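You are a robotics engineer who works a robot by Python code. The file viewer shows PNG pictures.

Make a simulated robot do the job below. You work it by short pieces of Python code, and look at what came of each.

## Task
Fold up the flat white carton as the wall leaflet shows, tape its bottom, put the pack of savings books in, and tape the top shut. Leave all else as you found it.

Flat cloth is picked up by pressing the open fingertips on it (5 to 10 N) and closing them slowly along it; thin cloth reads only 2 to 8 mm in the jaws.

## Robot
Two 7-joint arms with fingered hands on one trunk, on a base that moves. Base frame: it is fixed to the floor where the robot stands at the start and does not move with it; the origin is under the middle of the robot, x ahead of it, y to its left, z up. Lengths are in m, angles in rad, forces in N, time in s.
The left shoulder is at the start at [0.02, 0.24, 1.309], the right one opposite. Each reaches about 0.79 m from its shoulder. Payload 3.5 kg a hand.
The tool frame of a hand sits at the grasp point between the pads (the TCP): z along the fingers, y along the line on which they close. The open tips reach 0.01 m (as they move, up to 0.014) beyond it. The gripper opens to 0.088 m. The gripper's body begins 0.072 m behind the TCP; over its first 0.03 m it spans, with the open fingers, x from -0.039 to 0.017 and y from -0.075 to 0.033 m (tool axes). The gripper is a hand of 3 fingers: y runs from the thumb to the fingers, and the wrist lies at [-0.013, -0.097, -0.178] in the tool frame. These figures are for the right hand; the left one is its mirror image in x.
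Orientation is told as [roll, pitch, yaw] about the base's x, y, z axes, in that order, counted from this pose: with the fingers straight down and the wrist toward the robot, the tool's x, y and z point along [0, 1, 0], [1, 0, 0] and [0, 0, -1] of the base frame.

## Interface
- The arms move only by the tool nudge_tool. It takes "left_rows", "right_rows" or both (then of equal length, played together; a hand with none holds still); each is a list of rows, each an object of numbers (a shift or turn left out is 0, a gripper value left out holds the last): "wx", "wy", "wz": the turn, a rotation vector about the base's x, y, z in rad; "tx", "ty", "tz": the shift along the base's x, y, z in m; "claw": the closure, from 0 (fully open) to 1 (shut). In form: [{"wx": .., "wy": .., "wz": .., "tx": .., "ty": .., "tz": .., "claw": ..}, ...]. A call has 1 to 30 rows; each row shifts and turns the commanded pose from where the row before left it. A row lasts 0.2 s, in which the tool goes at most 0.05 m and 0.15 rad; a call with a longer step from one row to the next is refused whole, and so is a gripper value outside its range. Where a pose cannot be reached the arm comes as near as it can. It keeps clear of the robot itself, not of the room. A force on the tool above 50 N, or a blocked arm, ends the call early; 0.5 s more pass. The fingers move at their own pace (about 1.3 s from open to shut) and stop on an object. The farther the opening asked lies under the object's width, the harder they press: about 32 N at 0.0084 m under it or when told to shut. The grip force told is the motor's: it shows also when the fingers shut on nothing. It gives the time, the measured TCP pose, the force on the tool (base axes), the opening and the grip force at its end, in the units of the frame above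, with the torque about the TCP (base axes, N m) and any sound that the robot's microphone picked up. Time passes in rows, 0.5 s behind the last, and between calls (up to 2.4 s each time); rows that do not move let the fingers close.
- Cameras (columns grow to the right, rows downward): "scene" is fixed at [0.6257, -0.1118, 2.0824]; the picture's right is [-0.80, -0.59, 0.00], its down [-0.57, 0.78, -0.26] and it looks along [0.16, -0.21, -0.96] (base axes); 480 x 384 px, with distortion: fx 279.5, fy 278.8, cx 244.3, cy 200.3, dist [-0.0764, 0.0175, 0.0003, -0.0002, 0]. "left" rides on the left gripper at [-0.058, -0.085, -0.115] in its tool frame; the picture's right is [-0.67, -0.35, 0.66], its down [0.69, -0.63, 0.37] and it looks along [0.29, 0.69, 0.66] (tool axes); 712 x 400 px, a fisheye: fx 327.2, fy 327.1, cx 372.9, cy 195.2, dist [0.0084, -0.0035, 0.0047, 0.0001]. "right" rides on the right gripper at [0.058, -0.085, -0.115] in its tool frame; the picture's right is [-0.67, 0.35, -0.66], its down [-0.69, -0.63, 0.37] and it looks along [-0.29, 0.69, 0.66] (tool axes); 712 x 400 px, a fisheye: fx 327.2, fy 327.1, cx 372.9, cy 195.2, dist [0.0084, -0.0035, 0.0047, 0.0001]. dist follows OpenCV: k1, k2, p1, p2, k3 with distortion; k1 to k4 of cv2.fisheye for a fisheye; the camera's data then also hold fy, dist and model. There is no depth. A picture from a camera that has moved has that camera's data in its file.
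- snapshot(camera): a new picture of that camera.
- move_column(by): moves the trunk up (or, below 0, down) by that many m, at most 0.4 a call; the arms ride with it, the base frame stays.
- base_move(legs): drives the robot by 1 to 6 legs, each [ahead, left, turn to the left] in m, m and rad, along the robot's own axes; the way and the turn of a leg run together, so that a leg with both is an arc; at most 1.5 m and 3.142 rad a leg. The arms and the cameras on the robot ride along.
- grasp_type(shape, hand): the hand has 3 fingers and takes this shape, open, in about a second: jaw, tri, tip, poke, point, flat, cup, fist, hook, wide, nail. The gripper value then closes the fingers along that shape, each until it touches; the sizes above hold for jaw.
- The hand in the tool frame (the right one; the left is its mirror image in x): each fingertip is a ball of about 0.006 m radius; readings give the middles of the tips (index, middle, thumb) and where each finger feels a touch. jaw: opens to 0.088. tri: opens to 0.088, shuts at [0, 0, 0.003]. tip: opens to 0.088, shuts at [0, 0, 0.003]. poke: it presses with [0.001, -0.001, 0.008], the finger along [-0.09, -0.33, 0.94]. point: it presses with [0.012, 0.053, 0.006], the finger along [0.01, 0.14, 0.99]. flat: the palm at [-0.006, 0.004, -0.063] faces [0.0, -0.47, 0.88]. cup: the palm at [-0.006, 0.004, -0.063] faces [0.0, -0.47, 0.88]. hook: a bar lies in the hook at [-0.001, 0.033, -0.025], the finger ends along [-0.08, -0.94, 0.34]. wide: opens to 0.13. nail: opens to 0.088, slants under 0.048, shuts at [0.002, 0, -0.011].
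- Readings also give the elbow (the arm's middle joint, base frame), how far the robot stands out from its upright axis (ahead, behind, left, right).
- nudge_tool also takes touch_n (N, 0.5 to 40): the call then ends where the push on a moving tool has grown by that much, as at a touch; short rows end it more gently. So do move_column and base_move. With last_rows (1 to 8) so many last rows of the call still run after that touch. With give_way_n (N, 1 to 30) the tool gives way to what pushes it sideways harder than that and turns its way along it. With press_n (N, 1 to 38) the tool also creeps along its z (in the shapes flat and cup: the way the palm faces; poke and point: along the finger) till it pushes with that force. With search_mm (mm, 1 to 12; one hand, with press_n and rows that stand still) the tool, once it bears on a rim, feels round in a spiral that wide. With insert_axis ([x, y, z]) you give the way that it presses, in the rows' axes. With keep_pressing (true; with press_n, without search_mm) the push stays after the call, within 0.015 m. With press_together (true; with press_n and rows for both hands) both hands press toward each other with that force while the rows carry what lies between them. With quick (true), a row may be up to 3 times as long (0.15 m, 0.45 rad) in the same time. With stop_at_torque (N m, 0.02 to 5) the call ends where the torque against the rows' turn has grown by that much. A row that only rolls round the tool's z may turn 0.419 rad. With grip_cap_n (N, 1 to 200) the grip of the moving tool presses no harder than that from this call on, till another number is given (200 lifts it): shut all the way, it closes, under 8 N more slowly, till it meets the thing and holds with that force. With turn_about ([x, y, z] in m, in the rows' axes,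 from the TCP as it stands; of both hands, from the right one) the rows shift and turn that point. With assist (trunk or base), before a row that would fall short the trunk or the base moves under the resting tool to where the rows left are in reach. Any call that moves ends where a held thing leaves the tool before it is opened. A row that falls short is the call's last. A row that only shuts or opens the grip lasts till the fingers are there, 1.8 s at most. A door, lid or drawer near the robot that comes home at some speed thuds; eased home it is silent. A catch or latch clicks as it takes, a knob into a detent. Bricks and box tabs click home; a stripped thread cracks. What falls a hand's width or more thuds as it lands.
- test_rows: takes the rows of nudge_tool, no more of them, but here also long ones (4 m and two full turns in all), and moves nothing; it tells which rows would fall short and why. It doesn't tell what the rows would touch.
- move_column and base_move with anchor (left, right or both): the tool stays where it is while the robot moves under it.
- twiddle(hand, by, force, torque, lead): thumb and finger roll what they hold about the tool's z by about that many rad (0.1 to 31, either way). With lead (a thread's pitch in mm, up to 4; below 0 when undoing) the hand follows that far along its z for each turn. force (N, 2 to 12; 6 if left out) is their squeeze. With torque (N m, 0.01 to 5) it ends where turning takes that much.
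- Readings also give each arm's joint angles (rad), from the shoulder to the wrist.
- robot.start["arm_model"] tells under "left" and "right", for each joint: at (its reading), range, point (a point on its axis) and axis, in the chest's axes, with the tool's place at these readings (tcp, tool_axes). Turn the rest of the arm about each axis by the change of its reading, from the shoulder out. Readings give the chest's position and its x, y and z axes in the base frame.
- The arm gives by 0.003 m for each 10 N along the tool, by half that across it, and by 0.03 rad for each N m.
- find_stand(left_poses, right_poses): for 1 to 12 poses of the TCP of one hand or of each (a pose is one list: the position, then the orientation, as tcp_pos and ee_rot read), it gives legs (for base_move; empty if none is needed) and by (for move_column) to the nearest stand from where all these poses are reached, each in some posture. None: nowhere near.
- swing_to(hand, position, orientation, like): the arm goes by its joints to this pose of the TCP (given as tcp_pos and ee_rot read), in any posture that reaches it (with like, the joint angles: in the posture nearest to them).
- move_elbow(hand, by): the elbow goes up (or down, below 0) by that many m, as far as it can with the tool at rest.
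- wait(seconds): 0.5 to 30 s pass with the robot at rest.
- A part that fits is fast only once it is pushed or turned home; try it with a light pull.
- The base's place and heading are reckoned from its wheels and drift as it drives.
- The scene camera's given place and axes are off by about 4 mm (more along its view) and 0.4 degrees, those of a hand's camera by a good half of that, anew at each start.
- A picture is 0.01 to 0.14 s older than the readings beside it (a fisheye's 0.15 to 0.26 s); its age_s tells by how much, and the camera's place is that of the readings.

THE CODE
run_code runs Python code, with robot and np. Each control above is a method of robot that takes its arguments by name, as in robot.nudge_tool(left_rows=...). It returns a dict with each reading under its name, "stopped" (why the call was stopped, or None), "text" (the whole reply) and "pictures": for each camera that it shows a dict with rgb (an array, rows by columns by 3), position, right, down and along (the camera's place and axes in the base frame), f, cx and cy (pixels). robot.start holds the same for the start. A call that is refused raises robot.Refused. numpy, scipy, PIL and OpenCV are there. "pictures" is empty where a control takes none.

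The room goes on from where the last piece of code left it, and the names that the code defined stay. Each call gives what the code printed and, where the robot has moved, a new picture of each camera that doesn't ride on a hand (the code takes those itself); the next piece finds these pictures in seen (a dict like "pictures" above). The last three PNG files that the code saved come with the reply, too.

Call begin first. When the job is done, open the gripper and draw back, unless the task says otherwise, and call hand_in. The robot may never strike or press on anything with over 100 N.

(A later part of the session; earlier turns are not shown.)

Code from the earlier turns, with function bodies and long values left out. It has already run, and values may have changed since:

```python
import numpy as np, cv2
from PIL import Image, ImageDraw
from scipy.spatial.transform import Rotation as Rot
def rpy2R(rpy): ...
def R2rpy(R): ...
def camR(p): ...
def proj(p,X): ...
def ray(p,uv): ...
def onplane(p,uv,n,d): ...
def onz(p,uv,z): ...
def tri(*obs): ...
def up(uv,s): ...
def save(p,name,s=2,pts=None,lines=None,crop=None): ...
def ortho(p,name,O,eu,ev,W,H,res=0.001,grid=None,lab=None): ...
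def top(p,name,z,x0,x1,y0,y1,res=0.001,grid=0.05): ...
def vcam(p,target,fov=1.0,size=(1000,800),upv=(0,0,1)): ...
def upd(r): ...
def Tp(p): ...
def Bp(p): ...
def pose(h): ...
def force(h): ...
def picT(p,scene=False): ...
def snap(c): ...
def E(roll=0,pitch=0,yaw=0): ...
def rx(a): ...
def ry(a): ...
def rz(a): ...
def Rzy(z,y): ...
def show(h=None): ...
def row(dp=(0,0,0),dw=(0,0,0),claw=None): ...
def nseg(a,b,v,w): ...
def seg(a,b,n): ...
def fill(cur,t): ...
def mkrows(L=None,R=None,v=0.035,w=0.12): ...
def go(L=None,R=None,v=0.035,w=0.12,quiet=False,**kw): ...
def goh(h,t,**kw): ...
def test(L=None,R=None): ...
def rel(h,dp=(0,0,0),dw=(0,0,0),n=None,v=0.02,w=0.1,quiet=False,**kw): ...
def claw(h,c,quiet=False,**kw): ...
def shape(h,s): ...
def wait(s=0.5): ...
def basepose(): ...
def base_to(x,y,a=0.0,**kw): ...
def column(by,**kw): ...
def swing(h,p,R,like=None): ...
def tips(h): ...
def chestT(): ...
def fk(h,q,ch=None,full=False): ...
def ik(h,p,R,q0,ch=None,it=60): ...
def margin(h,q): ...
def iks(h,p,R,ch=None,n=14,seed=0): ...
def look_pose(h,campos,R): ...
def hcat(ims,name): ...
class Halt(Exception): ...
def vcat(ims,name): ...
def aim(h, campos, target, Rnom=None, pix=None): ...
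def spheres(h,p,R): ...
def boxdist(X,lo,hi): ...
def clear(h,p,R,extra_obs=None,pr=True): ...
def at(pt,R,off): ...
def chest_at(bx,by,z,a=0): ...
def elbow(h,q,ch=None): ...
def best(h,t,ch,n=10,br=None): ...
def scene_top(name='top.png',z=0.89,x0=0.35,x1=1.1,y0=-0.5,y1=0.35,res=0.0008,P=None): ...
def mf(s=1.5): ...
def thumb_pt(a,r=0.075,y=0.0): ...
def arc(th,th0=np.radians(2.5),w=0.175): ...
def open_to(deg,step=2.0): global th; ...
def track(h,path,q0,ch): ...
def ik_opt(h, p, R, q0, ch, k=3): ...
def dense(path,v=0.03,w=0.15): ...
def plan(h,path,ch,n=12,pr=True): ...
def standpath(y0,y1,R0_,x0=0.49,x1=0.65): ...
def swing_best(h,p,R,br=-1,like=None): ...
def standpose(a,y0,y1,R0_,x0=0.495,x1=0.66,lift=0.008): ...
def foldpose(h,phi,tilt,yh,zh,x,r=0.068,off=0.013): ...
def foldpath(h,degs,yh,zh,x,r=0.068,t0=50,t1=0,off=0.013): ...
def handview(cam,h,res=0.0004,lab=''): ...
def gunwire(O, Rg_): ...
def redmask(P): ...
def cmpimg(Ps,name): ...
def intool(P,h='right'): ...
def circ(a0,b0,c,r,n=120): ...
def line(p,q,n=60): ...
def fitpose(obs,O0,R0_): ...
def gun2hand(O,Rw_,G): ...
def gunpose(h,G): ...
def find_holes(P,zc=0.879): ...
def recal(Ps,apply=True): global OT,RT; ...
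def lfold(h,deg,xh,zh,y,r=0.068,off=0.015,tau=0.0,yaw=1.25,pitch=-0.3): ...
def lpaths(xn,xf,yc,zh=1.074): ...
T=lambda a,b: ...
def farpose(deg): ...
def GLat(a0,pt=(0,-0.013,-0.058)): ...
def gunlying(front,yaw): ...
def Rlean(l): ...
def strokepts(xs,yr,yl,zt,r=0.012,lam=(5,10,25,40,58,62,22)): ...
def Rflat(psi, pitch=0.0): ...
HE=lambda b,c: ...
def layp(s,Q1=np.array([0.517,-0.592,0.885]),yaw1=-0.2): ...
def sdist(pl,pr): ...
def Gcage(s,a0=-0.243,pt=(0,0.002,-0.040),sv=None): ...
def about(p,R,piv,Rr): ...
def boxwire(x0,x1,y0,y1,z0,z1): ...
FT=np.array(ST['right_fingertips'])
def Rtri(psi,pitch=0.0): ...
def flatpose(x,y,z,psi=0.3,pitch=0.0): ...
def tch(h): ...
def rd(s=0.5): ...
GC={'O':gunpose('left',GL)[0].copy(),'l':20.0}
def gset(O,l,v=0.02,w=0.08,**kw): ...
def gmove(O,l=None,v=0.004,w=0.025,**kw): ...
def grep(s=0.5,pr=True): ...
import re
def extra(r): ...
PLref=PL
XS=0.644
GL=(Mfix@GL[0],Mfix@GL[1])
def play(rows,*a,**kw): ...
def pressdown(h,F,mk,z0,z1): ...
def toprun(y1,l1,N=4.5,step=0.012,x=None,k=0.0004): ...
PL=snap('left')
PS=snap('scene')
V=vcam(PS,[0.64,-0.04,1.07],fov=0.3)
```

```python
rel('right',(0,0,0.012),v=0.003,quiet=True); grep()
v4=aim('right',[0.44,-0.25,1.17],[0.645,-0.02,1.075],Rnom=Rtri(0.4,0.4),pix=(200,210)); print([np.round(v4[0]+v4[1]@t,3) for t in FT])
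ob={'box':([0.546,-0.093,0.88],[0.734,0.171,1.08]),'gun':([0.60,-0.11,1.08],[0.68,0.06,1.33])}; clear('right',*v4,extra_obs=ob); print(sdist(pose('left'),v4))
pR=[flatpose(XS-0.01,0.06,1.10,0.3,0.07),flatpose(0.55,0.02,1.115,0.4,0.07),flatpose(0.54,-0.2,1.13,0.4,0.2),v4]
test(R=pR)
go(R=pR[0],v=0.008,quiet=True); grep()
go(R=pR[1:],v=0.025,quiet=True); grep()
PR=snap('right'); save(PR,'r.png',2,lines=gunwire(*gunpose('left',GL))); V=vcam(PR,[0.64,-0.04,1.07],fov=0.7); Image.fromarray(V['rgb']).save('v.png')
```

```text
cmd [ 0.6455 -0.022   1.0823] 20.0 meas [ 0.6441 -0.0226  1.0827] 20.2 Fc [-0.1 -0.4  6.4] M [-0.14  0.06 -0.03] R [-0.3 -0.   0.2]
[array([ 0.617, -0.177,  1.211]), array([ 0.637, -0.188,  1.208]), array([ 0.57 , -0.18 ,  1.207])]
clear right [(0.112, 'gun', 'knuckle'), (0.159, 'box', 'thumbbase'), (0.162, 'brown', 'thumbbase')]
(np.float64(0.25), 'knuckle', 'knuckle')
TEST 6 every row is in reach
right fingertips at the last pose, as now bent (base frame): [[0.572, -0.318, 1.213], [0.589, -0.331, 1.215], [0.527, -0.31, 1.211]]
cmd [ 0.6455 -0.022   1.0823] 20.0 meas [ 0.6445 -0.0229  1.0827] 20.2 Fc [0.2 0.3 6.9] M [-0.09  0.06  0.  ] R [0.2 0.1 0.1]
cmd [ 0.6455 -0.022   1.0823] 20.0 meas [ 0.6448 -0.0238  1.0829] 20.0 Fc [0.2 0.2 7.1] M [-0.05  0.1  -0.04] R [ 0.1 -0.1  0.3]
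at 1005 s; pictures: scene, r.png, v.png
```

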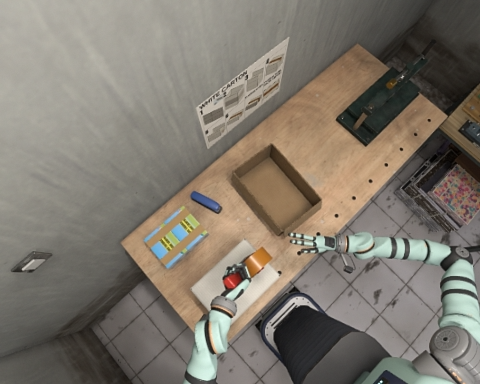

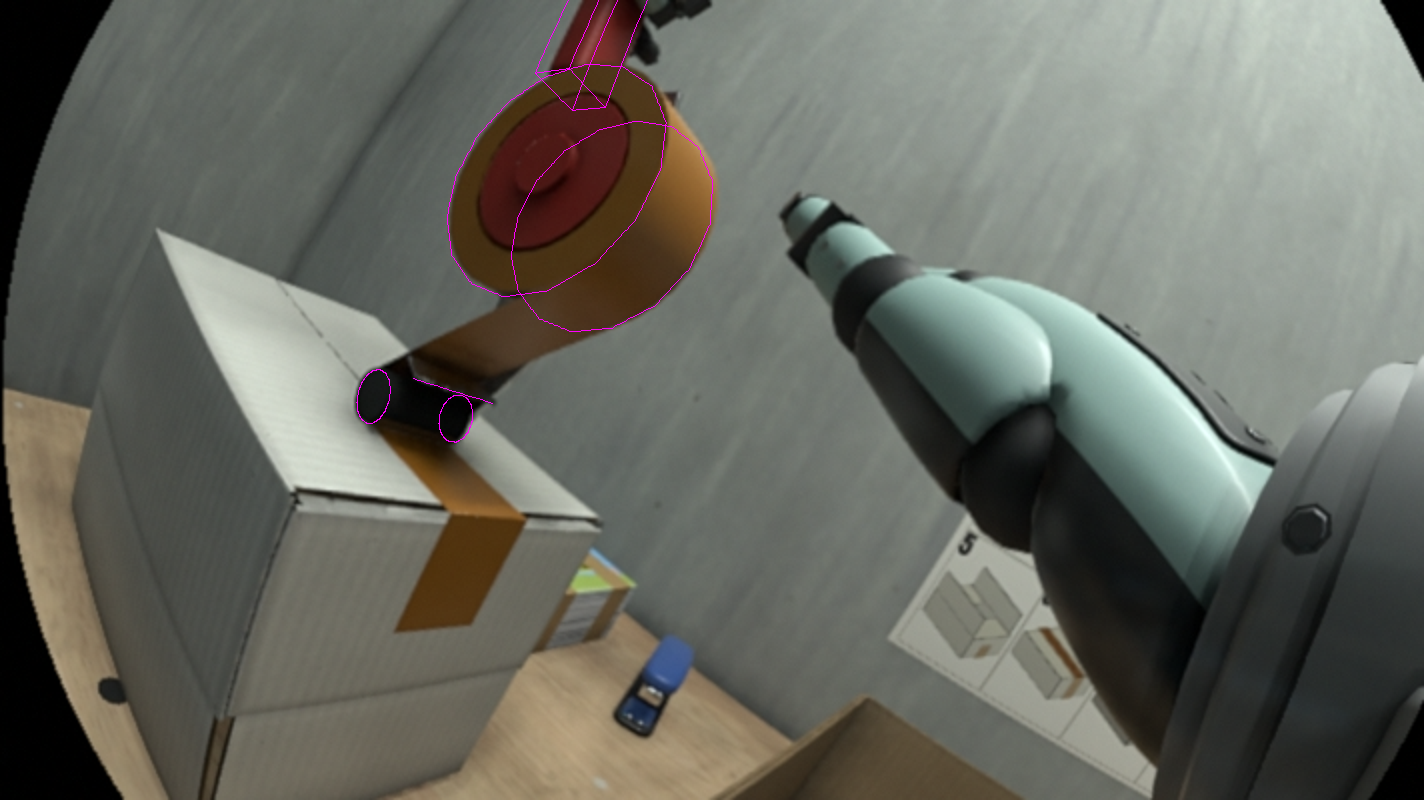

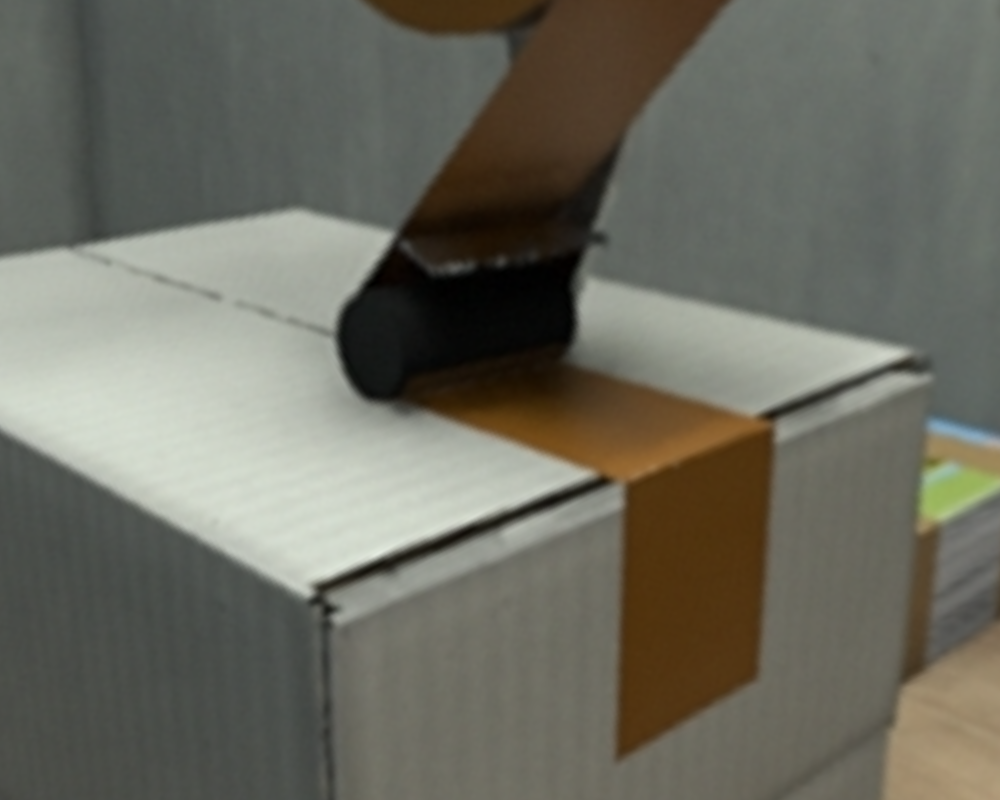

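```python
toprun(0.11,36,N=6.5,step=0.019)
PR=snap('right'); save(PR,'r.png',2,lines=gunwire(*gunpose('left',GL))); top(PR,'t.png',1.0715,0.52,0.77,-0.12,0.2,0.0004,0.02)
```

```text
cmd [ 0.6455 -0.0031  1.0826] 22.3 meas [ 0.6474 -0.0067  1.0822] 22.2 Fc [ 0.  -0.6  5.4] M [-0.09 -0.04  0.03] R [0.1 0.1 0. ]
cmd [0.6455 0.0157 1.0822] 24.6 meas [0.6456 0.0138 1.0816] 24.6 Fc [ 0.5 -0.2  6.2] M [-0.16  0.05  0.01] R [0.1 0.1 0.2]
cmd [0.6455 0.0346 1.0821] 26.9 meas [0.6446 0.0317 1.0823] 27.0 Fc [ 0.5 -0.5  6. ] M [-0.25 -0.03  0.  ] R [ 0.2  0.3 -0.3]
cmd [0.6455 0.0534 1.0819] 29.1 meas [0.645  0.0514 1.0814] 29.3 Fc [ 0.  -0.6  5.4] M [-0.25  0.06  0.01] R [ 0.1 -0.   0.1]
cmd [0.6455 0.0723 1.0814] 31.4 meas [0.6439 0.0743 1.0823] 31.2 Fc [ 0.2 -0.3  4.7] M [-0.16  0.    0.  ] R [-0.1  0.  -0.1]
cmd [0.6455 0.0911 1.0807] 33.7 meas [0.6454 0.0913 1.0807] 33.7 Fc [ 0.2 -0.1  7. ] M [-0.31  0.05  0.01] R [ 0.2 -0.3  0.1]
cmd [0.6455 0.11   1.0809] 36.0 meas [0.645  0.1095 1.0825] 36.1 Fc [-0.3 -0.9  4.4] M [-0.24  0.06  0.02] R [ 0.3 -0.3 -0.3]
at 1020 s; pictures: scene, r.png, t.png
```

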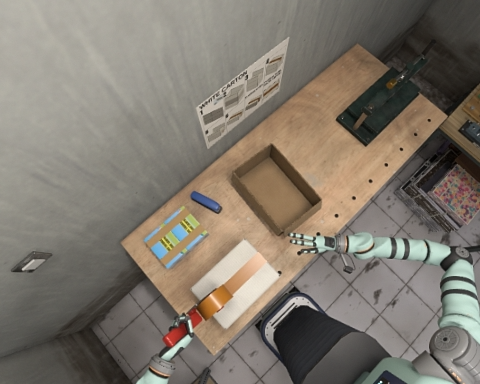

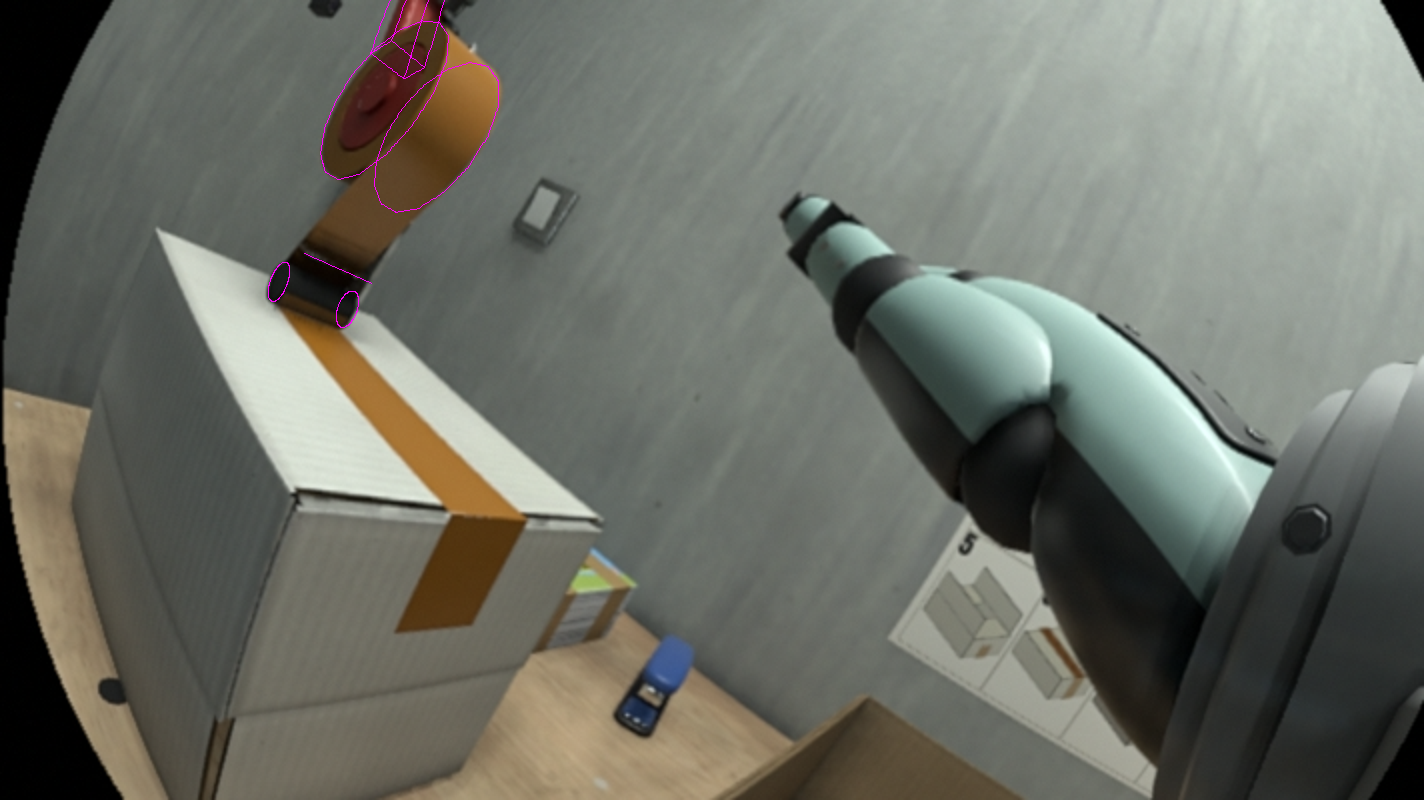

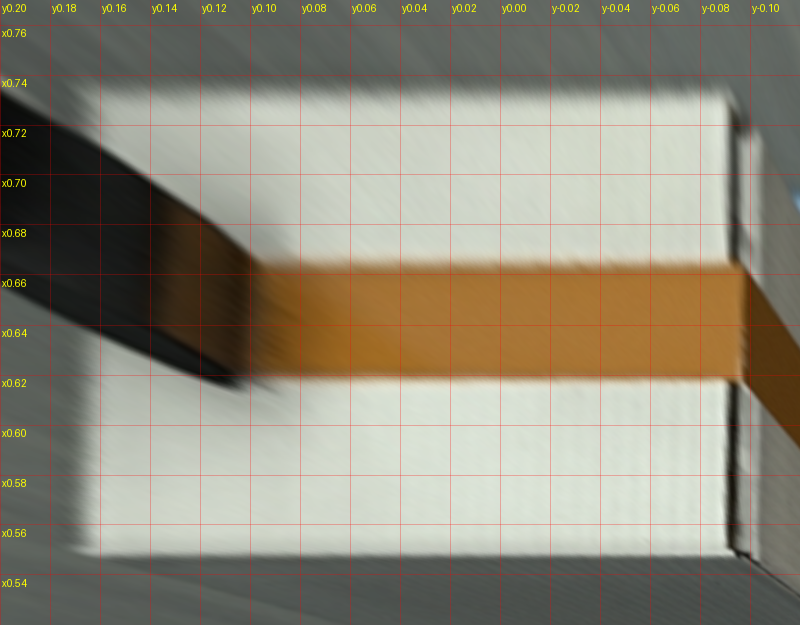

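```python
XS=0.642
pR=[flatpose(0.60,-0.14,1.13,0.35,0.15),flatpose(XS,0.03,1.10,0.3,0.07)]
print(sdist(pose('left'),pR[-1])); go(R=pR,v=0.02,quiet=True)
pressdown('right',9.0,lambda z:flatpose(XS,0.03,z,0.3,0.07),1.074,1.052); grep()
toprun(0.158,46,N=5,step=0.016)
PR=snap('right'); save(PR,'r.png',2,lines=gunwire(*gunpose('left',GL))+boxwire(0.548,0.734,-0.096,0.169,0.969,1.072))
```

```text
(np.float64(0.254), 'knuckle', 'knuckle')
press 7 [ 0.8 -1.5 12.4] [1.0768 1.0769 1.0778] [[0.0093, 0.0788, -0.0171], [-0.0088, 0.0871, -0.0121], [0.0215, 0.0026, -0.0556]]
cmd [0.6455 0.11   1.0809] 36.0 meas [0.6445 0.1114 1.0808] 35.8 Fc [-0.3  0.4  5.4] M [-0.19  0.03 -0.03] R [ 0.5 -1.1 13.4]
cmd [0.6455 0.126  1.0809] 39.3 meas [0.6442 0.1273 1.0809] 39.0 Fc [0.2 0.8 6.5] M [-0.24  0.01 -0.02] R [ 0.1 -0.6 13. ]
cmd [0.6455 0.142  1.0815] 42.7 meas [0.6459 0.1419 1.081 ] 42.5 Fc [-0.1  0.5  3.6] M [-0.12 -0.05 -0.02] R [-0.  -1.4 13.4]
cmd [0.6455 0.158  1.0809] 46.0 meas [0.6469 0.1583 1.081 ] 45.8 Fc [ 0.2 -0.4  3.1] M [-0.18 -0.07  0.04] R [-0.5 -0.2 13.2]
at 1042 s; pictures: scene, r.png
```

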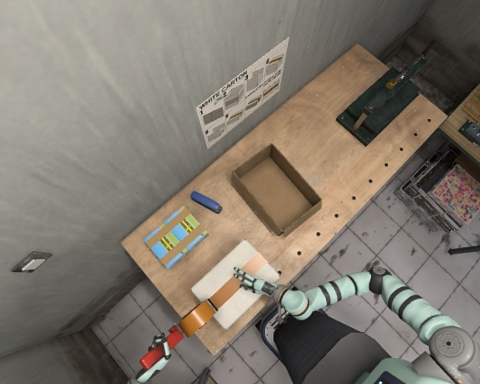

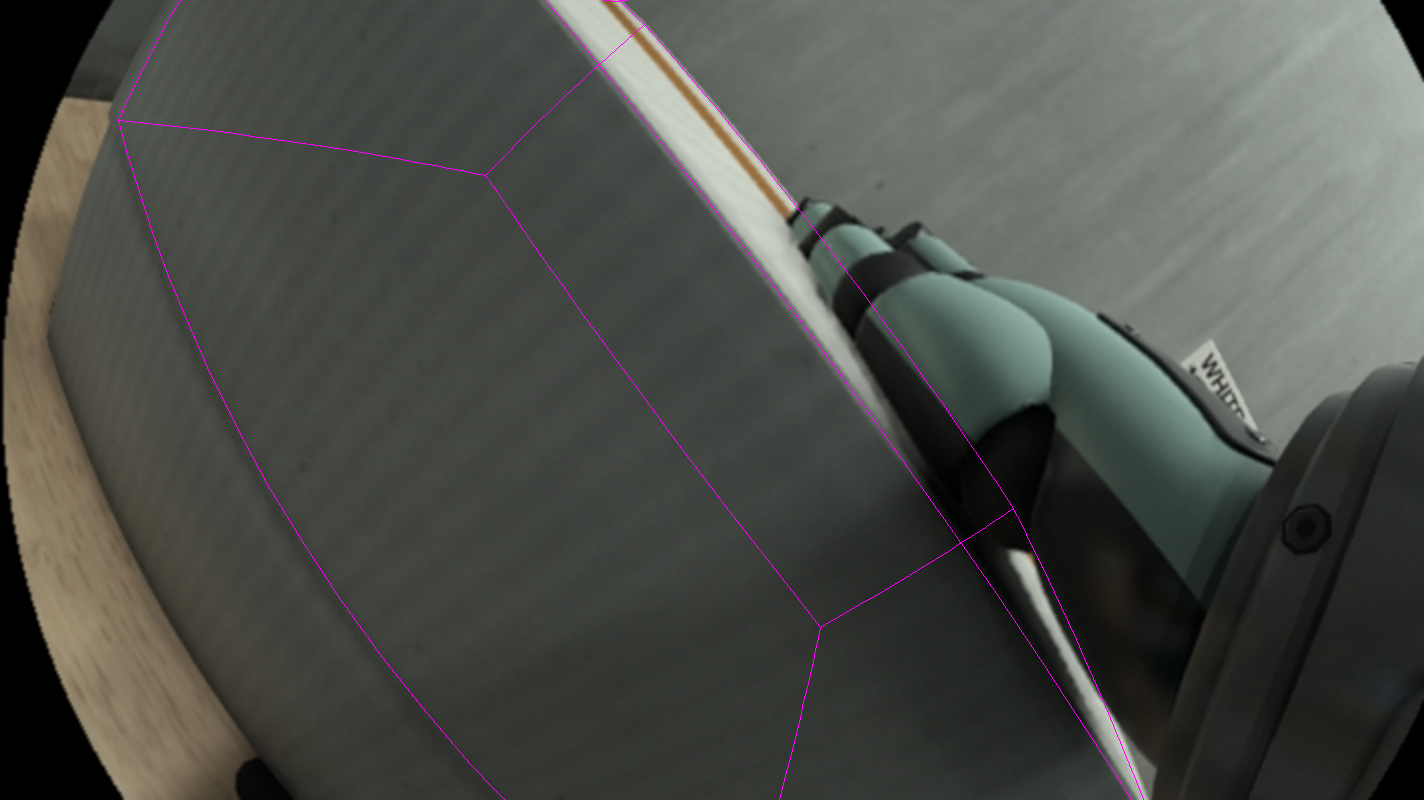

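```python
def Cmat(l):
    Rl=Rlean(l); d=Rl@np.array([-0.25,0.0335,0]); d/=np.linalg.norm(d); e=np.cross(Rl[:,2],d)
    return 0.0004*np.outer(d,d)+0.0030*np.outer(e,e)
def contour(nsteps,l1,N=3.5,ds=0.003,dl=2.0,th0=0.0,stop=None,sgn=1):
    th=th0; Fc,O=grep(0.7,pr=False)
    for i in range(nsteps):
        if np.hypot(Fc[1],Fc[2])>1.2:
            thm=np.arctan2(Fc[1],Fc[2])+0.08; th=float(np.clip(max(th-0.05,thm),0,np.pi/2))
        else: th=min(np.pi/2,th+0.25)
        n=np.array([0,np.sin(th),np.cos(th)]); t=np.array([0,np.cos(th+0.08*(th>0.15 and th<1.45)),-np.sin(th+0.08*(th>0.15 and th<1.45))])
        l=min(l1,GC['l']+dl); cn=n@Cmat(l)@n
        dn=np.clip(0.5*cn*(Fc@n-N),-0.0018,0.002)
        gmove(GC['O']+ds*t+dn*n,l,v=0.003); print('th',round(np.degrees(th)),end=' '); Fc,O=grep(0.7)
        if np.linalg.norm(Fc)>10: print('abort'); break
        if stop and stop(GC['O'],th): break
    return th
th_=contour(14,60,N=3.8,stop=lambda O,th:O[2]<1.062)
```

```text
th 1 cmd [0.6455 0.161  1.0803] 48.0 meas [0.6469 0.1622 1.0803] 47.7 Fc [0.  0.4 3.5] M [-0.13 -0.01  0.  ] R [-0.   0.7 13.2]
th 11 cmd [0.6455 0.1638 1.0793] 50.0 meas [0.6471 0.1633 1.0806] 50.0 Fc [-0.3 -0.5  4. ] M [-0.33  0.04  0.02] R [ 0.1  1.2 13. ]
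th 8 cmd [0.6455 0.1668 1.079 ] 52.0 meas [0.6466 0.1661 1.0792] 52.0 Fc [ 0.3 -0.3  4.5] M [-0.33 -0.02  0.03] R [-0.   2.7 12.2]
th 5 cmd [0.6455 0.1699 1.0792] 54.0 meas [0.646  0.1694 1.08  ] 54.0 Fc [ 0.1 -0.3  3.8] M [-0.27  0.05  0.02] R [ 1.1  0.7 12.9]
th 3 cmd [0.6455 0.1729 1.079 ] 56.0 meas [0.6451 0.1733 1.0788] 56.0 Fc [0.2 1.1 5.6] M [-0.28  0.    0.01] R [ 0.8  0.3 12.7]
th 16 cmd [0.6455 0.176  1.0791] 58.0 meas [0.6453 0.1792 1.0765] 57.2 Fc [0.2 3.1 5.3] M [ 0.08  0.01 -0.07] R [ 0.7  0.2 12.4]
th 35 cmd [0.6455 0.1787 1.0778] 60 meas [0.6456 0.18   1.0763] 59.4 Fc [-0.1  1.7  3.6] M [ 0.05 -0.01 -0.11] R [ 0.6 -0.4 12.9]
th 32 cmd [0.6455 0.1812 1.0761] 60 meas [0.6468 0.1845 1.07  ] 58.7 Fc [0.3 0.2 0.1] M [ 0.38 -0.23  0.  ] R [ 0.2  0.5 12.8]
th 46 cmd [0.6455 0.1825 1.0732] 60 meas [0.646  0.1855 1.0676] 58.7 Fc [ 0.   0.4 -0.1] M [ 0.39 -0.17  0.  ] R [ 0.5 -0.2 13. ]
th 61 cmd [0.6455 0.1831 1.0701] 60 meas [0.6477 0.187  1.0659] 58.7 Fc [ 0.2  0.2 -0.1] M [ 0.36 -0.24  0.02] R [ 0.   0.1 13.2]
th 75 cmd [0.6455 0.1822 1.0668] 60 meas [0.6461 0.186  1.0609] 58.7 Fc [0.1 0.  0. ] M [ 0.36 -0.19 -0.02] R [ 0.4 -0.3 12.7]
th 89 cmd [0.6455 0.1805 1.0638] 60 meas [0.6468 0.1833 1.0589] 58.8 Fc [0.4 0.1 0. ] M [ 0.36 -0.19  0.01] R [ 0.3 -0.3 12.8]
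th 90 cmd [0.6455 0.1787 1.0608] 60 meas [0.6475 0.1822 1.0554] 58.7 Fc [-0.1  0.3  0. ] M [ 0.39 -0.2   0.01] R [-0.  -0.8 12.8]
at 1064 s; pictures: scene
```

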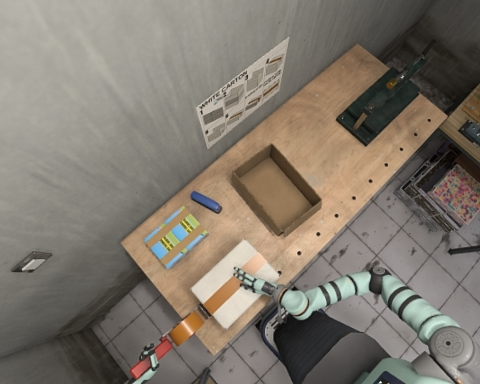

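```python
gmove(GC['O']+[0,0,0.004],v=0.002)
for k in range(9):
    gmove(GC['O']+[0,-0.002,0.0005],v=0.002); Fc,O=grep(0.7)
    if Fc[1]>2.8: break
PL=snap('left'); cmpimg([PLref,PL],'c.png')
PS=snap('scene'); V=vcam(PS,[0.64,0.15,1.07],fov=0.25); Image.fromarray(V['rgb']).save('v.png')
```

```text
cmd [0.6455 0.1767 1.0653] 60 meas [0.6474 0.1807 1.061 ] 58.7 Fc [0.2 0.5 0. ] M [ 0.44 -0.21  0.01] R [ 0.7 -0.5 13. ]
cmd [0.6455 0.1747 1.0658] 60 meas [0.6468 0.1782 1.0605] 58.4 Fc [ 0.5  0.7 -0.2] M [ 0.46 -0.21 -0.02] R [ 0.  -0.  12.6]
cmd [0.6455 0.1727 1.0663] 60 meas [0.6476 0.177  1.0604] 58.4 Fc [-0.1  1.  -0.2] M [ 0.51 -0.23 -0.02] R [ 0.9 -1.  13.2]
cmd [0.6455 0.1707 1.0668] 60 meas [0.648  0.1763 1.0613] 58.4 Fc [ 0.3  0.7 -0.3] M [ 0.52 -0.23 -0.04] R [-0.5 -0.2 12.4]
cmd [0.6455 0.1687 1.0673] 60 meas [0.6467 0.1727 1.0615] 58.3 Fc [-0.2  1.5  0.2] M [ 0.63 -0.2  -0.08] R [-0.  -0.5 12.8]
cmd [0.6455 0.1667 1.0678] 60 meas [0.6479 0.1707 1.0614] 58.3 Fc [ 0.1  1.2 -0.3] M [ 0.62 -0.2  -0.07] R [ 0.7 -0.8 12.6]
cmd [0.6455 0.1647 1.0683] 60 meas [0.6467 0.1706 1.063 ] 58.1 Fc [ 0.1  2.  -0.2] M [ 0.71 -0.27 -0.07] R [-0.  -0.8 13.1]
cmd [0.6455 0.1627 1.0688] 60 meas [0.6482 0.1684 1.0627] 58.2 Fc [ 0.   2.  -0.3] M [ 0.7  -0.22 -0.06] R [ 0.2 -0.3 12.8]
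cmd [0.6455 0.1607 1.0693] 60 meas [0.6468 0.1669 1.0624] 58.1 Fc [-0.1  1.8 -0.1] M [ 0.76 -0.16 -0.09] R [ 0.5 -1.  12.7]
at 1079 s; pictures: scene, c.png, v.png
```

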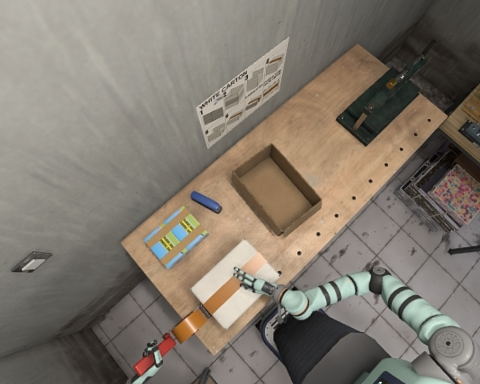

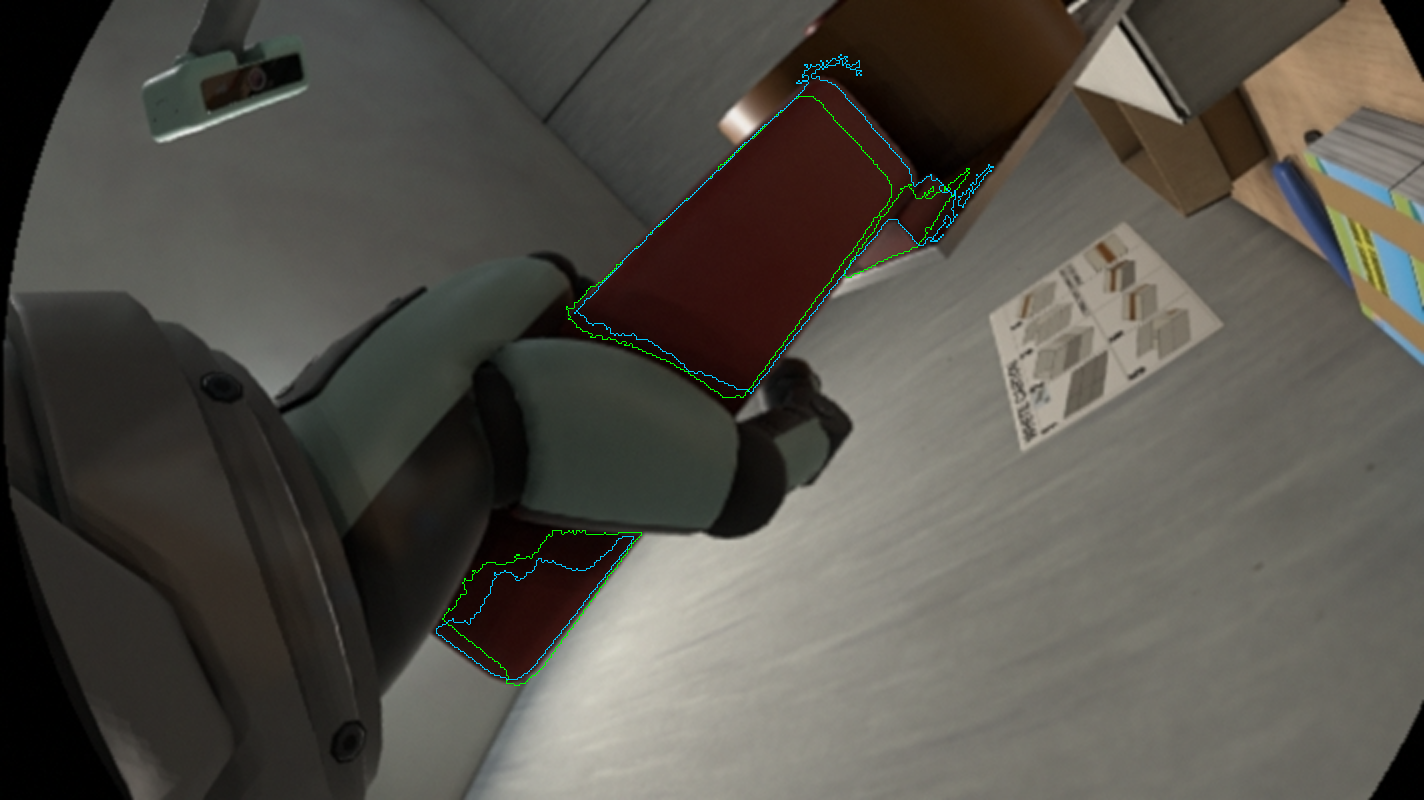

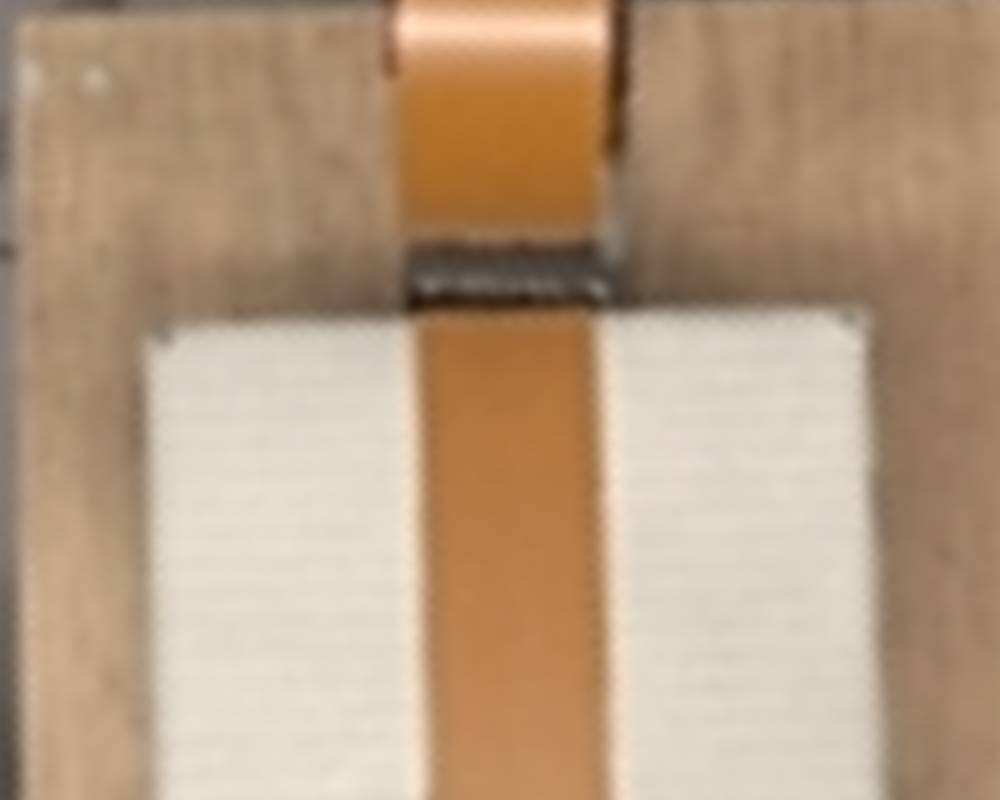

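```python
def slipG(G,deg,axis=(0,0,1),piv=(-0.25,0.0335,0)):
    O,R=G; P_=O+R@piv; Rn=R@Rot.from_rotvec(np.radians(deg)*np.array(axis,float)).as_matrix(); return (P_-Rn@piv,Rn)
def regrip(Gnew):
    global GL
    hp_=gun2hand(GC['O'],Rlean(GC['l']),GL); GL=Gnew
    O=hp_[0]+hp_[1]@GL[0]; R=hp_[1]@GL[1]; GC['O']=O; GC['l']=float(np.degrees(np.arctan2(-R[1,0],-R[2,0]))); print('GC',GC)
GL1=GL
regrip(slipG(GL,-5.5)); grep()
tg=[gun2hand([0.6455,GC['O'][1],0.998],Rlean(l),GL) for l in(55,60,64)]
for t in tg: test(L=[t])
```

```text
GC {'O': array([0.6455, 0.1763, 1.0508]), 'l': 54.49999999999992}
cmd [0.6455 0.1763 1.0508] 54.5 meas [0.6465 0.1833 1.0444] 52.6 Fc [ 0.2  2.  -0.2] M [ 0.7  -0.22 -0.05] R [ 1.1 -0.9 13.1]
TEST 1 every row is in reach
left fingertips at the last pose, as now bent (base frame): [[0.746, 0.192, 1.172], [0.744, 0.19, 1.186], [0.747, 0.157, 1.162]]
TEST 1 every row is in reach
left fingertips at the last pose, as now bent (base frame): [[0.75, 0.206, 1.156], [0.747, 0.205, 1.169], [0.75, 0.17, 1.149]]
TEST 1 left hand would fall short: row 1 (row 1: the arm is stretched; short by 0.007 m and 0.017 rad; the last pose is in reach with the trunk moved by -0.1 m; with assist the robot looks for a place from which the rows are in reach)
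left fingertips at the last pose, as now bent (base frame): [[0.752, 0.217, 1.142], [0.75, 0.216, 1.155], [0.752, 0.18, 1.137]]
at 1079 s; pictures: scene
```

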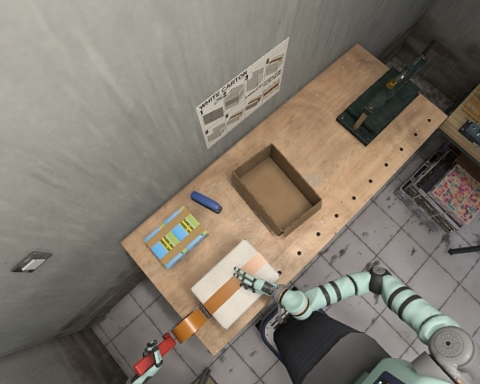

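```python
for k in range(5):
    Fc,O=grep(0.5,pr=False)
    dy=np.clip((Fc[1]-2.6)*0.0012,-0.0015,0.001)
    gmove(GC['O']+[0,dy,-0.0085],min(58,GC['l']+1.5),v=0.003); Fc,O=grep(0.7)
PL=snap('left'); cmpimg([PLref,PL],'c.png')
PS=snap('scene'); V=vcam(PS,[0.64,0.15,1.07],fov=0.25); Image.fromarray(V['rgb']).save('v.png')
```

```text
cmd [0.6455 0.1759 1.0423] 56.0 meas [0.6465 0.1813 1.0362] 54.1 Fc [ 0.2  2.1 -0.1] M [ 0.67 -0.2  -0.08] R [ 0.6 -0.4 12.8]
cmd [0.6455 0.175  1.0338] 57.5 meas [0.648  0.18   1.0282] 55.7 Fc [-0.1  2.  -0.5] M [ 0.71 -0.24 -0.04] R [ 0.3 -0.3 12.8]
cmd [0.6455 0.1742 1.0253] 58 meas [0.6458 0.1811 1.0187] 56.1 Fc [-0.1  1.5 -0.2] M [ 0.68 -0.22 -0.04] R [ 0.1 -0.2 12.7]
cmd [0.6455 0.1735 1.0168] 58 meas [0.6465 0.1789 1.0102] 56.2 Fc [0.1 2.2 0. ] M [ 0.7  -0.25 -0.07] R [ 0.4 -1.  13.2]
cmd [0.6455 0.1726 1.0083] 58 meas [0.6471 0.179  1.0013] 56.0 Fc [ 0.3  2.2 -0.1] M [ 0.72 -0.19 -0.11] R [ 0.9 -0.9 13. ]
at 1091 s; pictures: scene, c.png, v.png
```

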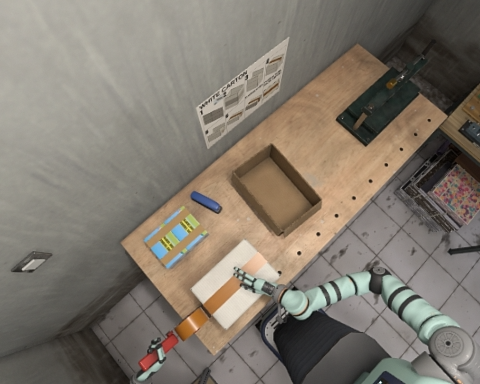

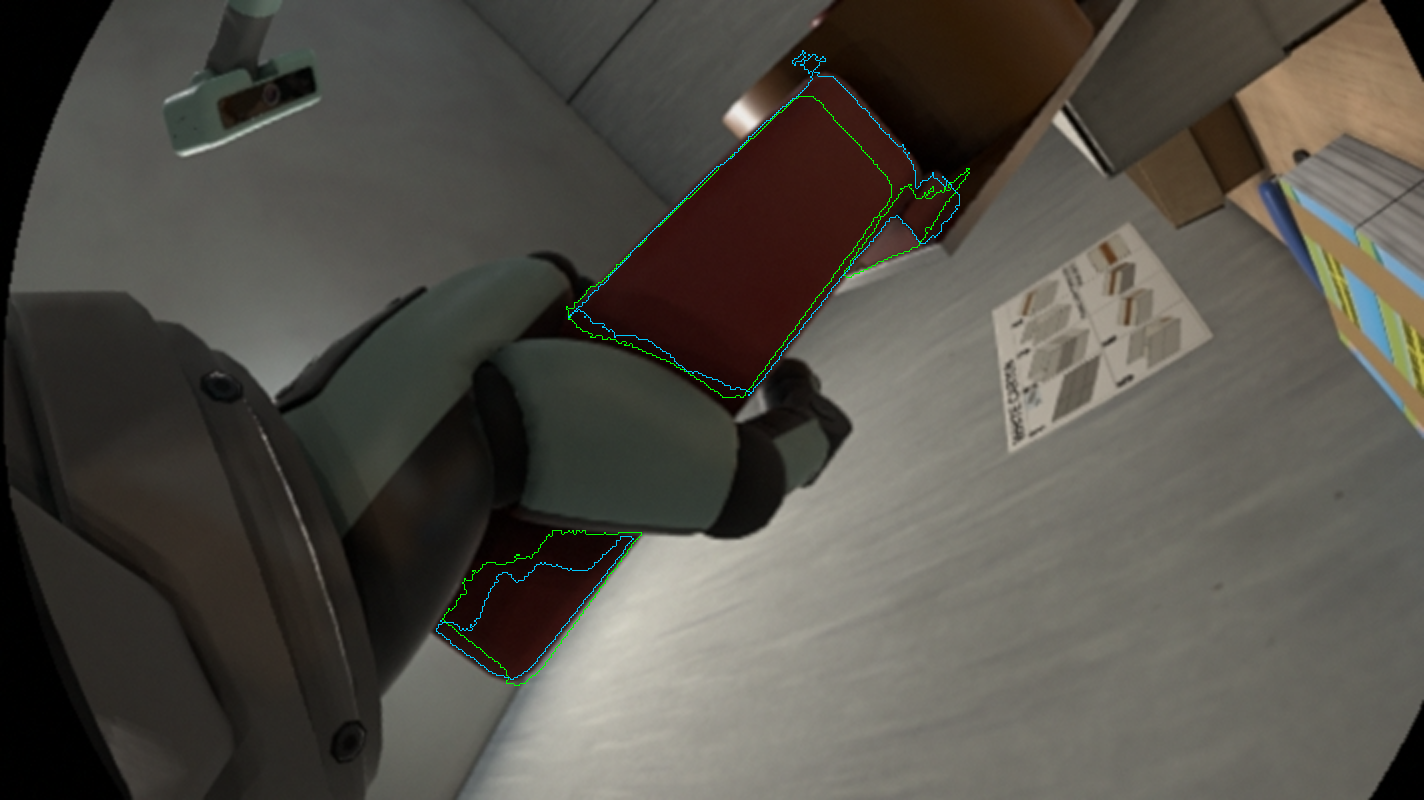

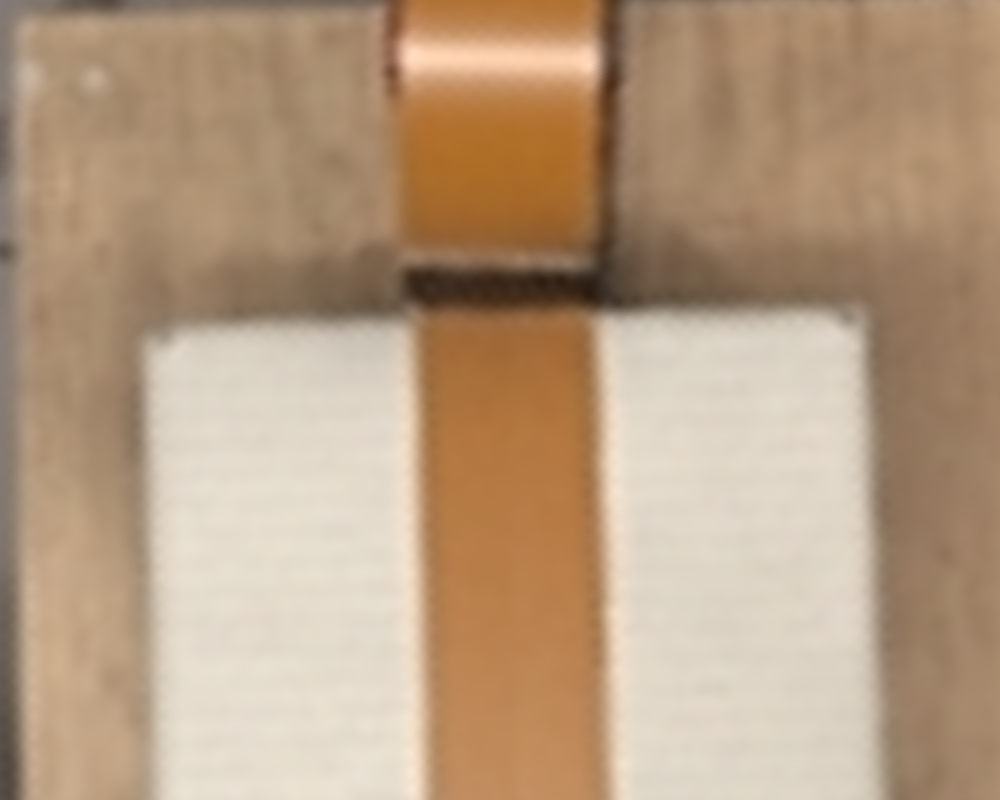

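```python
_upd=upd; SOUNDS=[]
def upd(r):
    for l_ in r.get('text','').split('\n'):
        if re.search(r'sound|heard|microph|click|thud|rip|tear|snap',l_.lower()) and not l_.startswith(('left_grip','right_grip')): print('   SOUND:',l_); SOUNDS.append((r.get('t'),l_))
    return _upd(r)
for k in range(7):
    Fc,O=grep(0.5,pr=False)
    dy=np.clip((Fc[1]-2.0)*0.0015,-0.0015,0.003)
    gmove(GC['O']+[0,dy,0],GC['l']-4,v=0.003,w=0.02); Fc,O=grep(0.7)
    if SOUNDS: break
PL=snap('left'); cmpimg([PLref,PL],'c.png')
PS=snap('scene'); V=vcam(PS,[0.64,0.15,1.07],fov=0.25); Image.fromarray(V['rgb']).save('v.png')
```

```text
cmd [0.6455 0.1723 1.0083] 54 meas [0.6459 0.1735 1.0057] 53.4 Fc [0.  2.5 0.1] M [ 0.74 -0.2  -0.07] R [-0.1 -0.4 12.9]
cmd [0.6455 0.1734 1.0083] 50 meas [0.6451 0.1747 1.0068] 49.7 Fc [ 0.2  1.5 -0.1] M [ 0.61 -0.22 -0.07] R [-0.9  0.5 12.1]
cmd [0.6455 0.1723 1.0083] 46 meas [0.6442 0.175  1.0077] 45.8 Fc [0.6 6.3 3.5] M [ 0.74 -0.12 -0.19] R [ 0.1 -0.4 12.5]
cmd [0.6455 0.1753 1.0083] 42 meas [0.6437 0.1777 1.0087] 41.6 Fc [0.2 6.5 4.8] M [ 0.79 -0.06 -0.24] R [ 0.1 -0.8 12.6]
cmd [0.6455 0.1783 1.0083] 38 meas [0.6438 0.1802 1.0083] 37.9 Fc [0.1 7.1 5.8] M [ 0.8   0.04 -0.29] R [-0.3 -0.8 12.5]
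cmd [0.6455 0.1813 1.0083] 34 meas [0.6421 0.1841 1.0108] 33.8 Fc [0.3 8.3 8.1] M [ 0.9   0.06 -0.31] R [-0.1 -1.2 12.6]
cmd [0.6455 0.1843 1.0083] 30 meas [0.643  0.1868 1.0121] 29.8 Fc [0.9 8.2 9.4] M [ 0.88 -0.02 -0.23] R [-0.3 -1.3 12.4]
at 1109 s; pictures: scene, c.png, v.png
```

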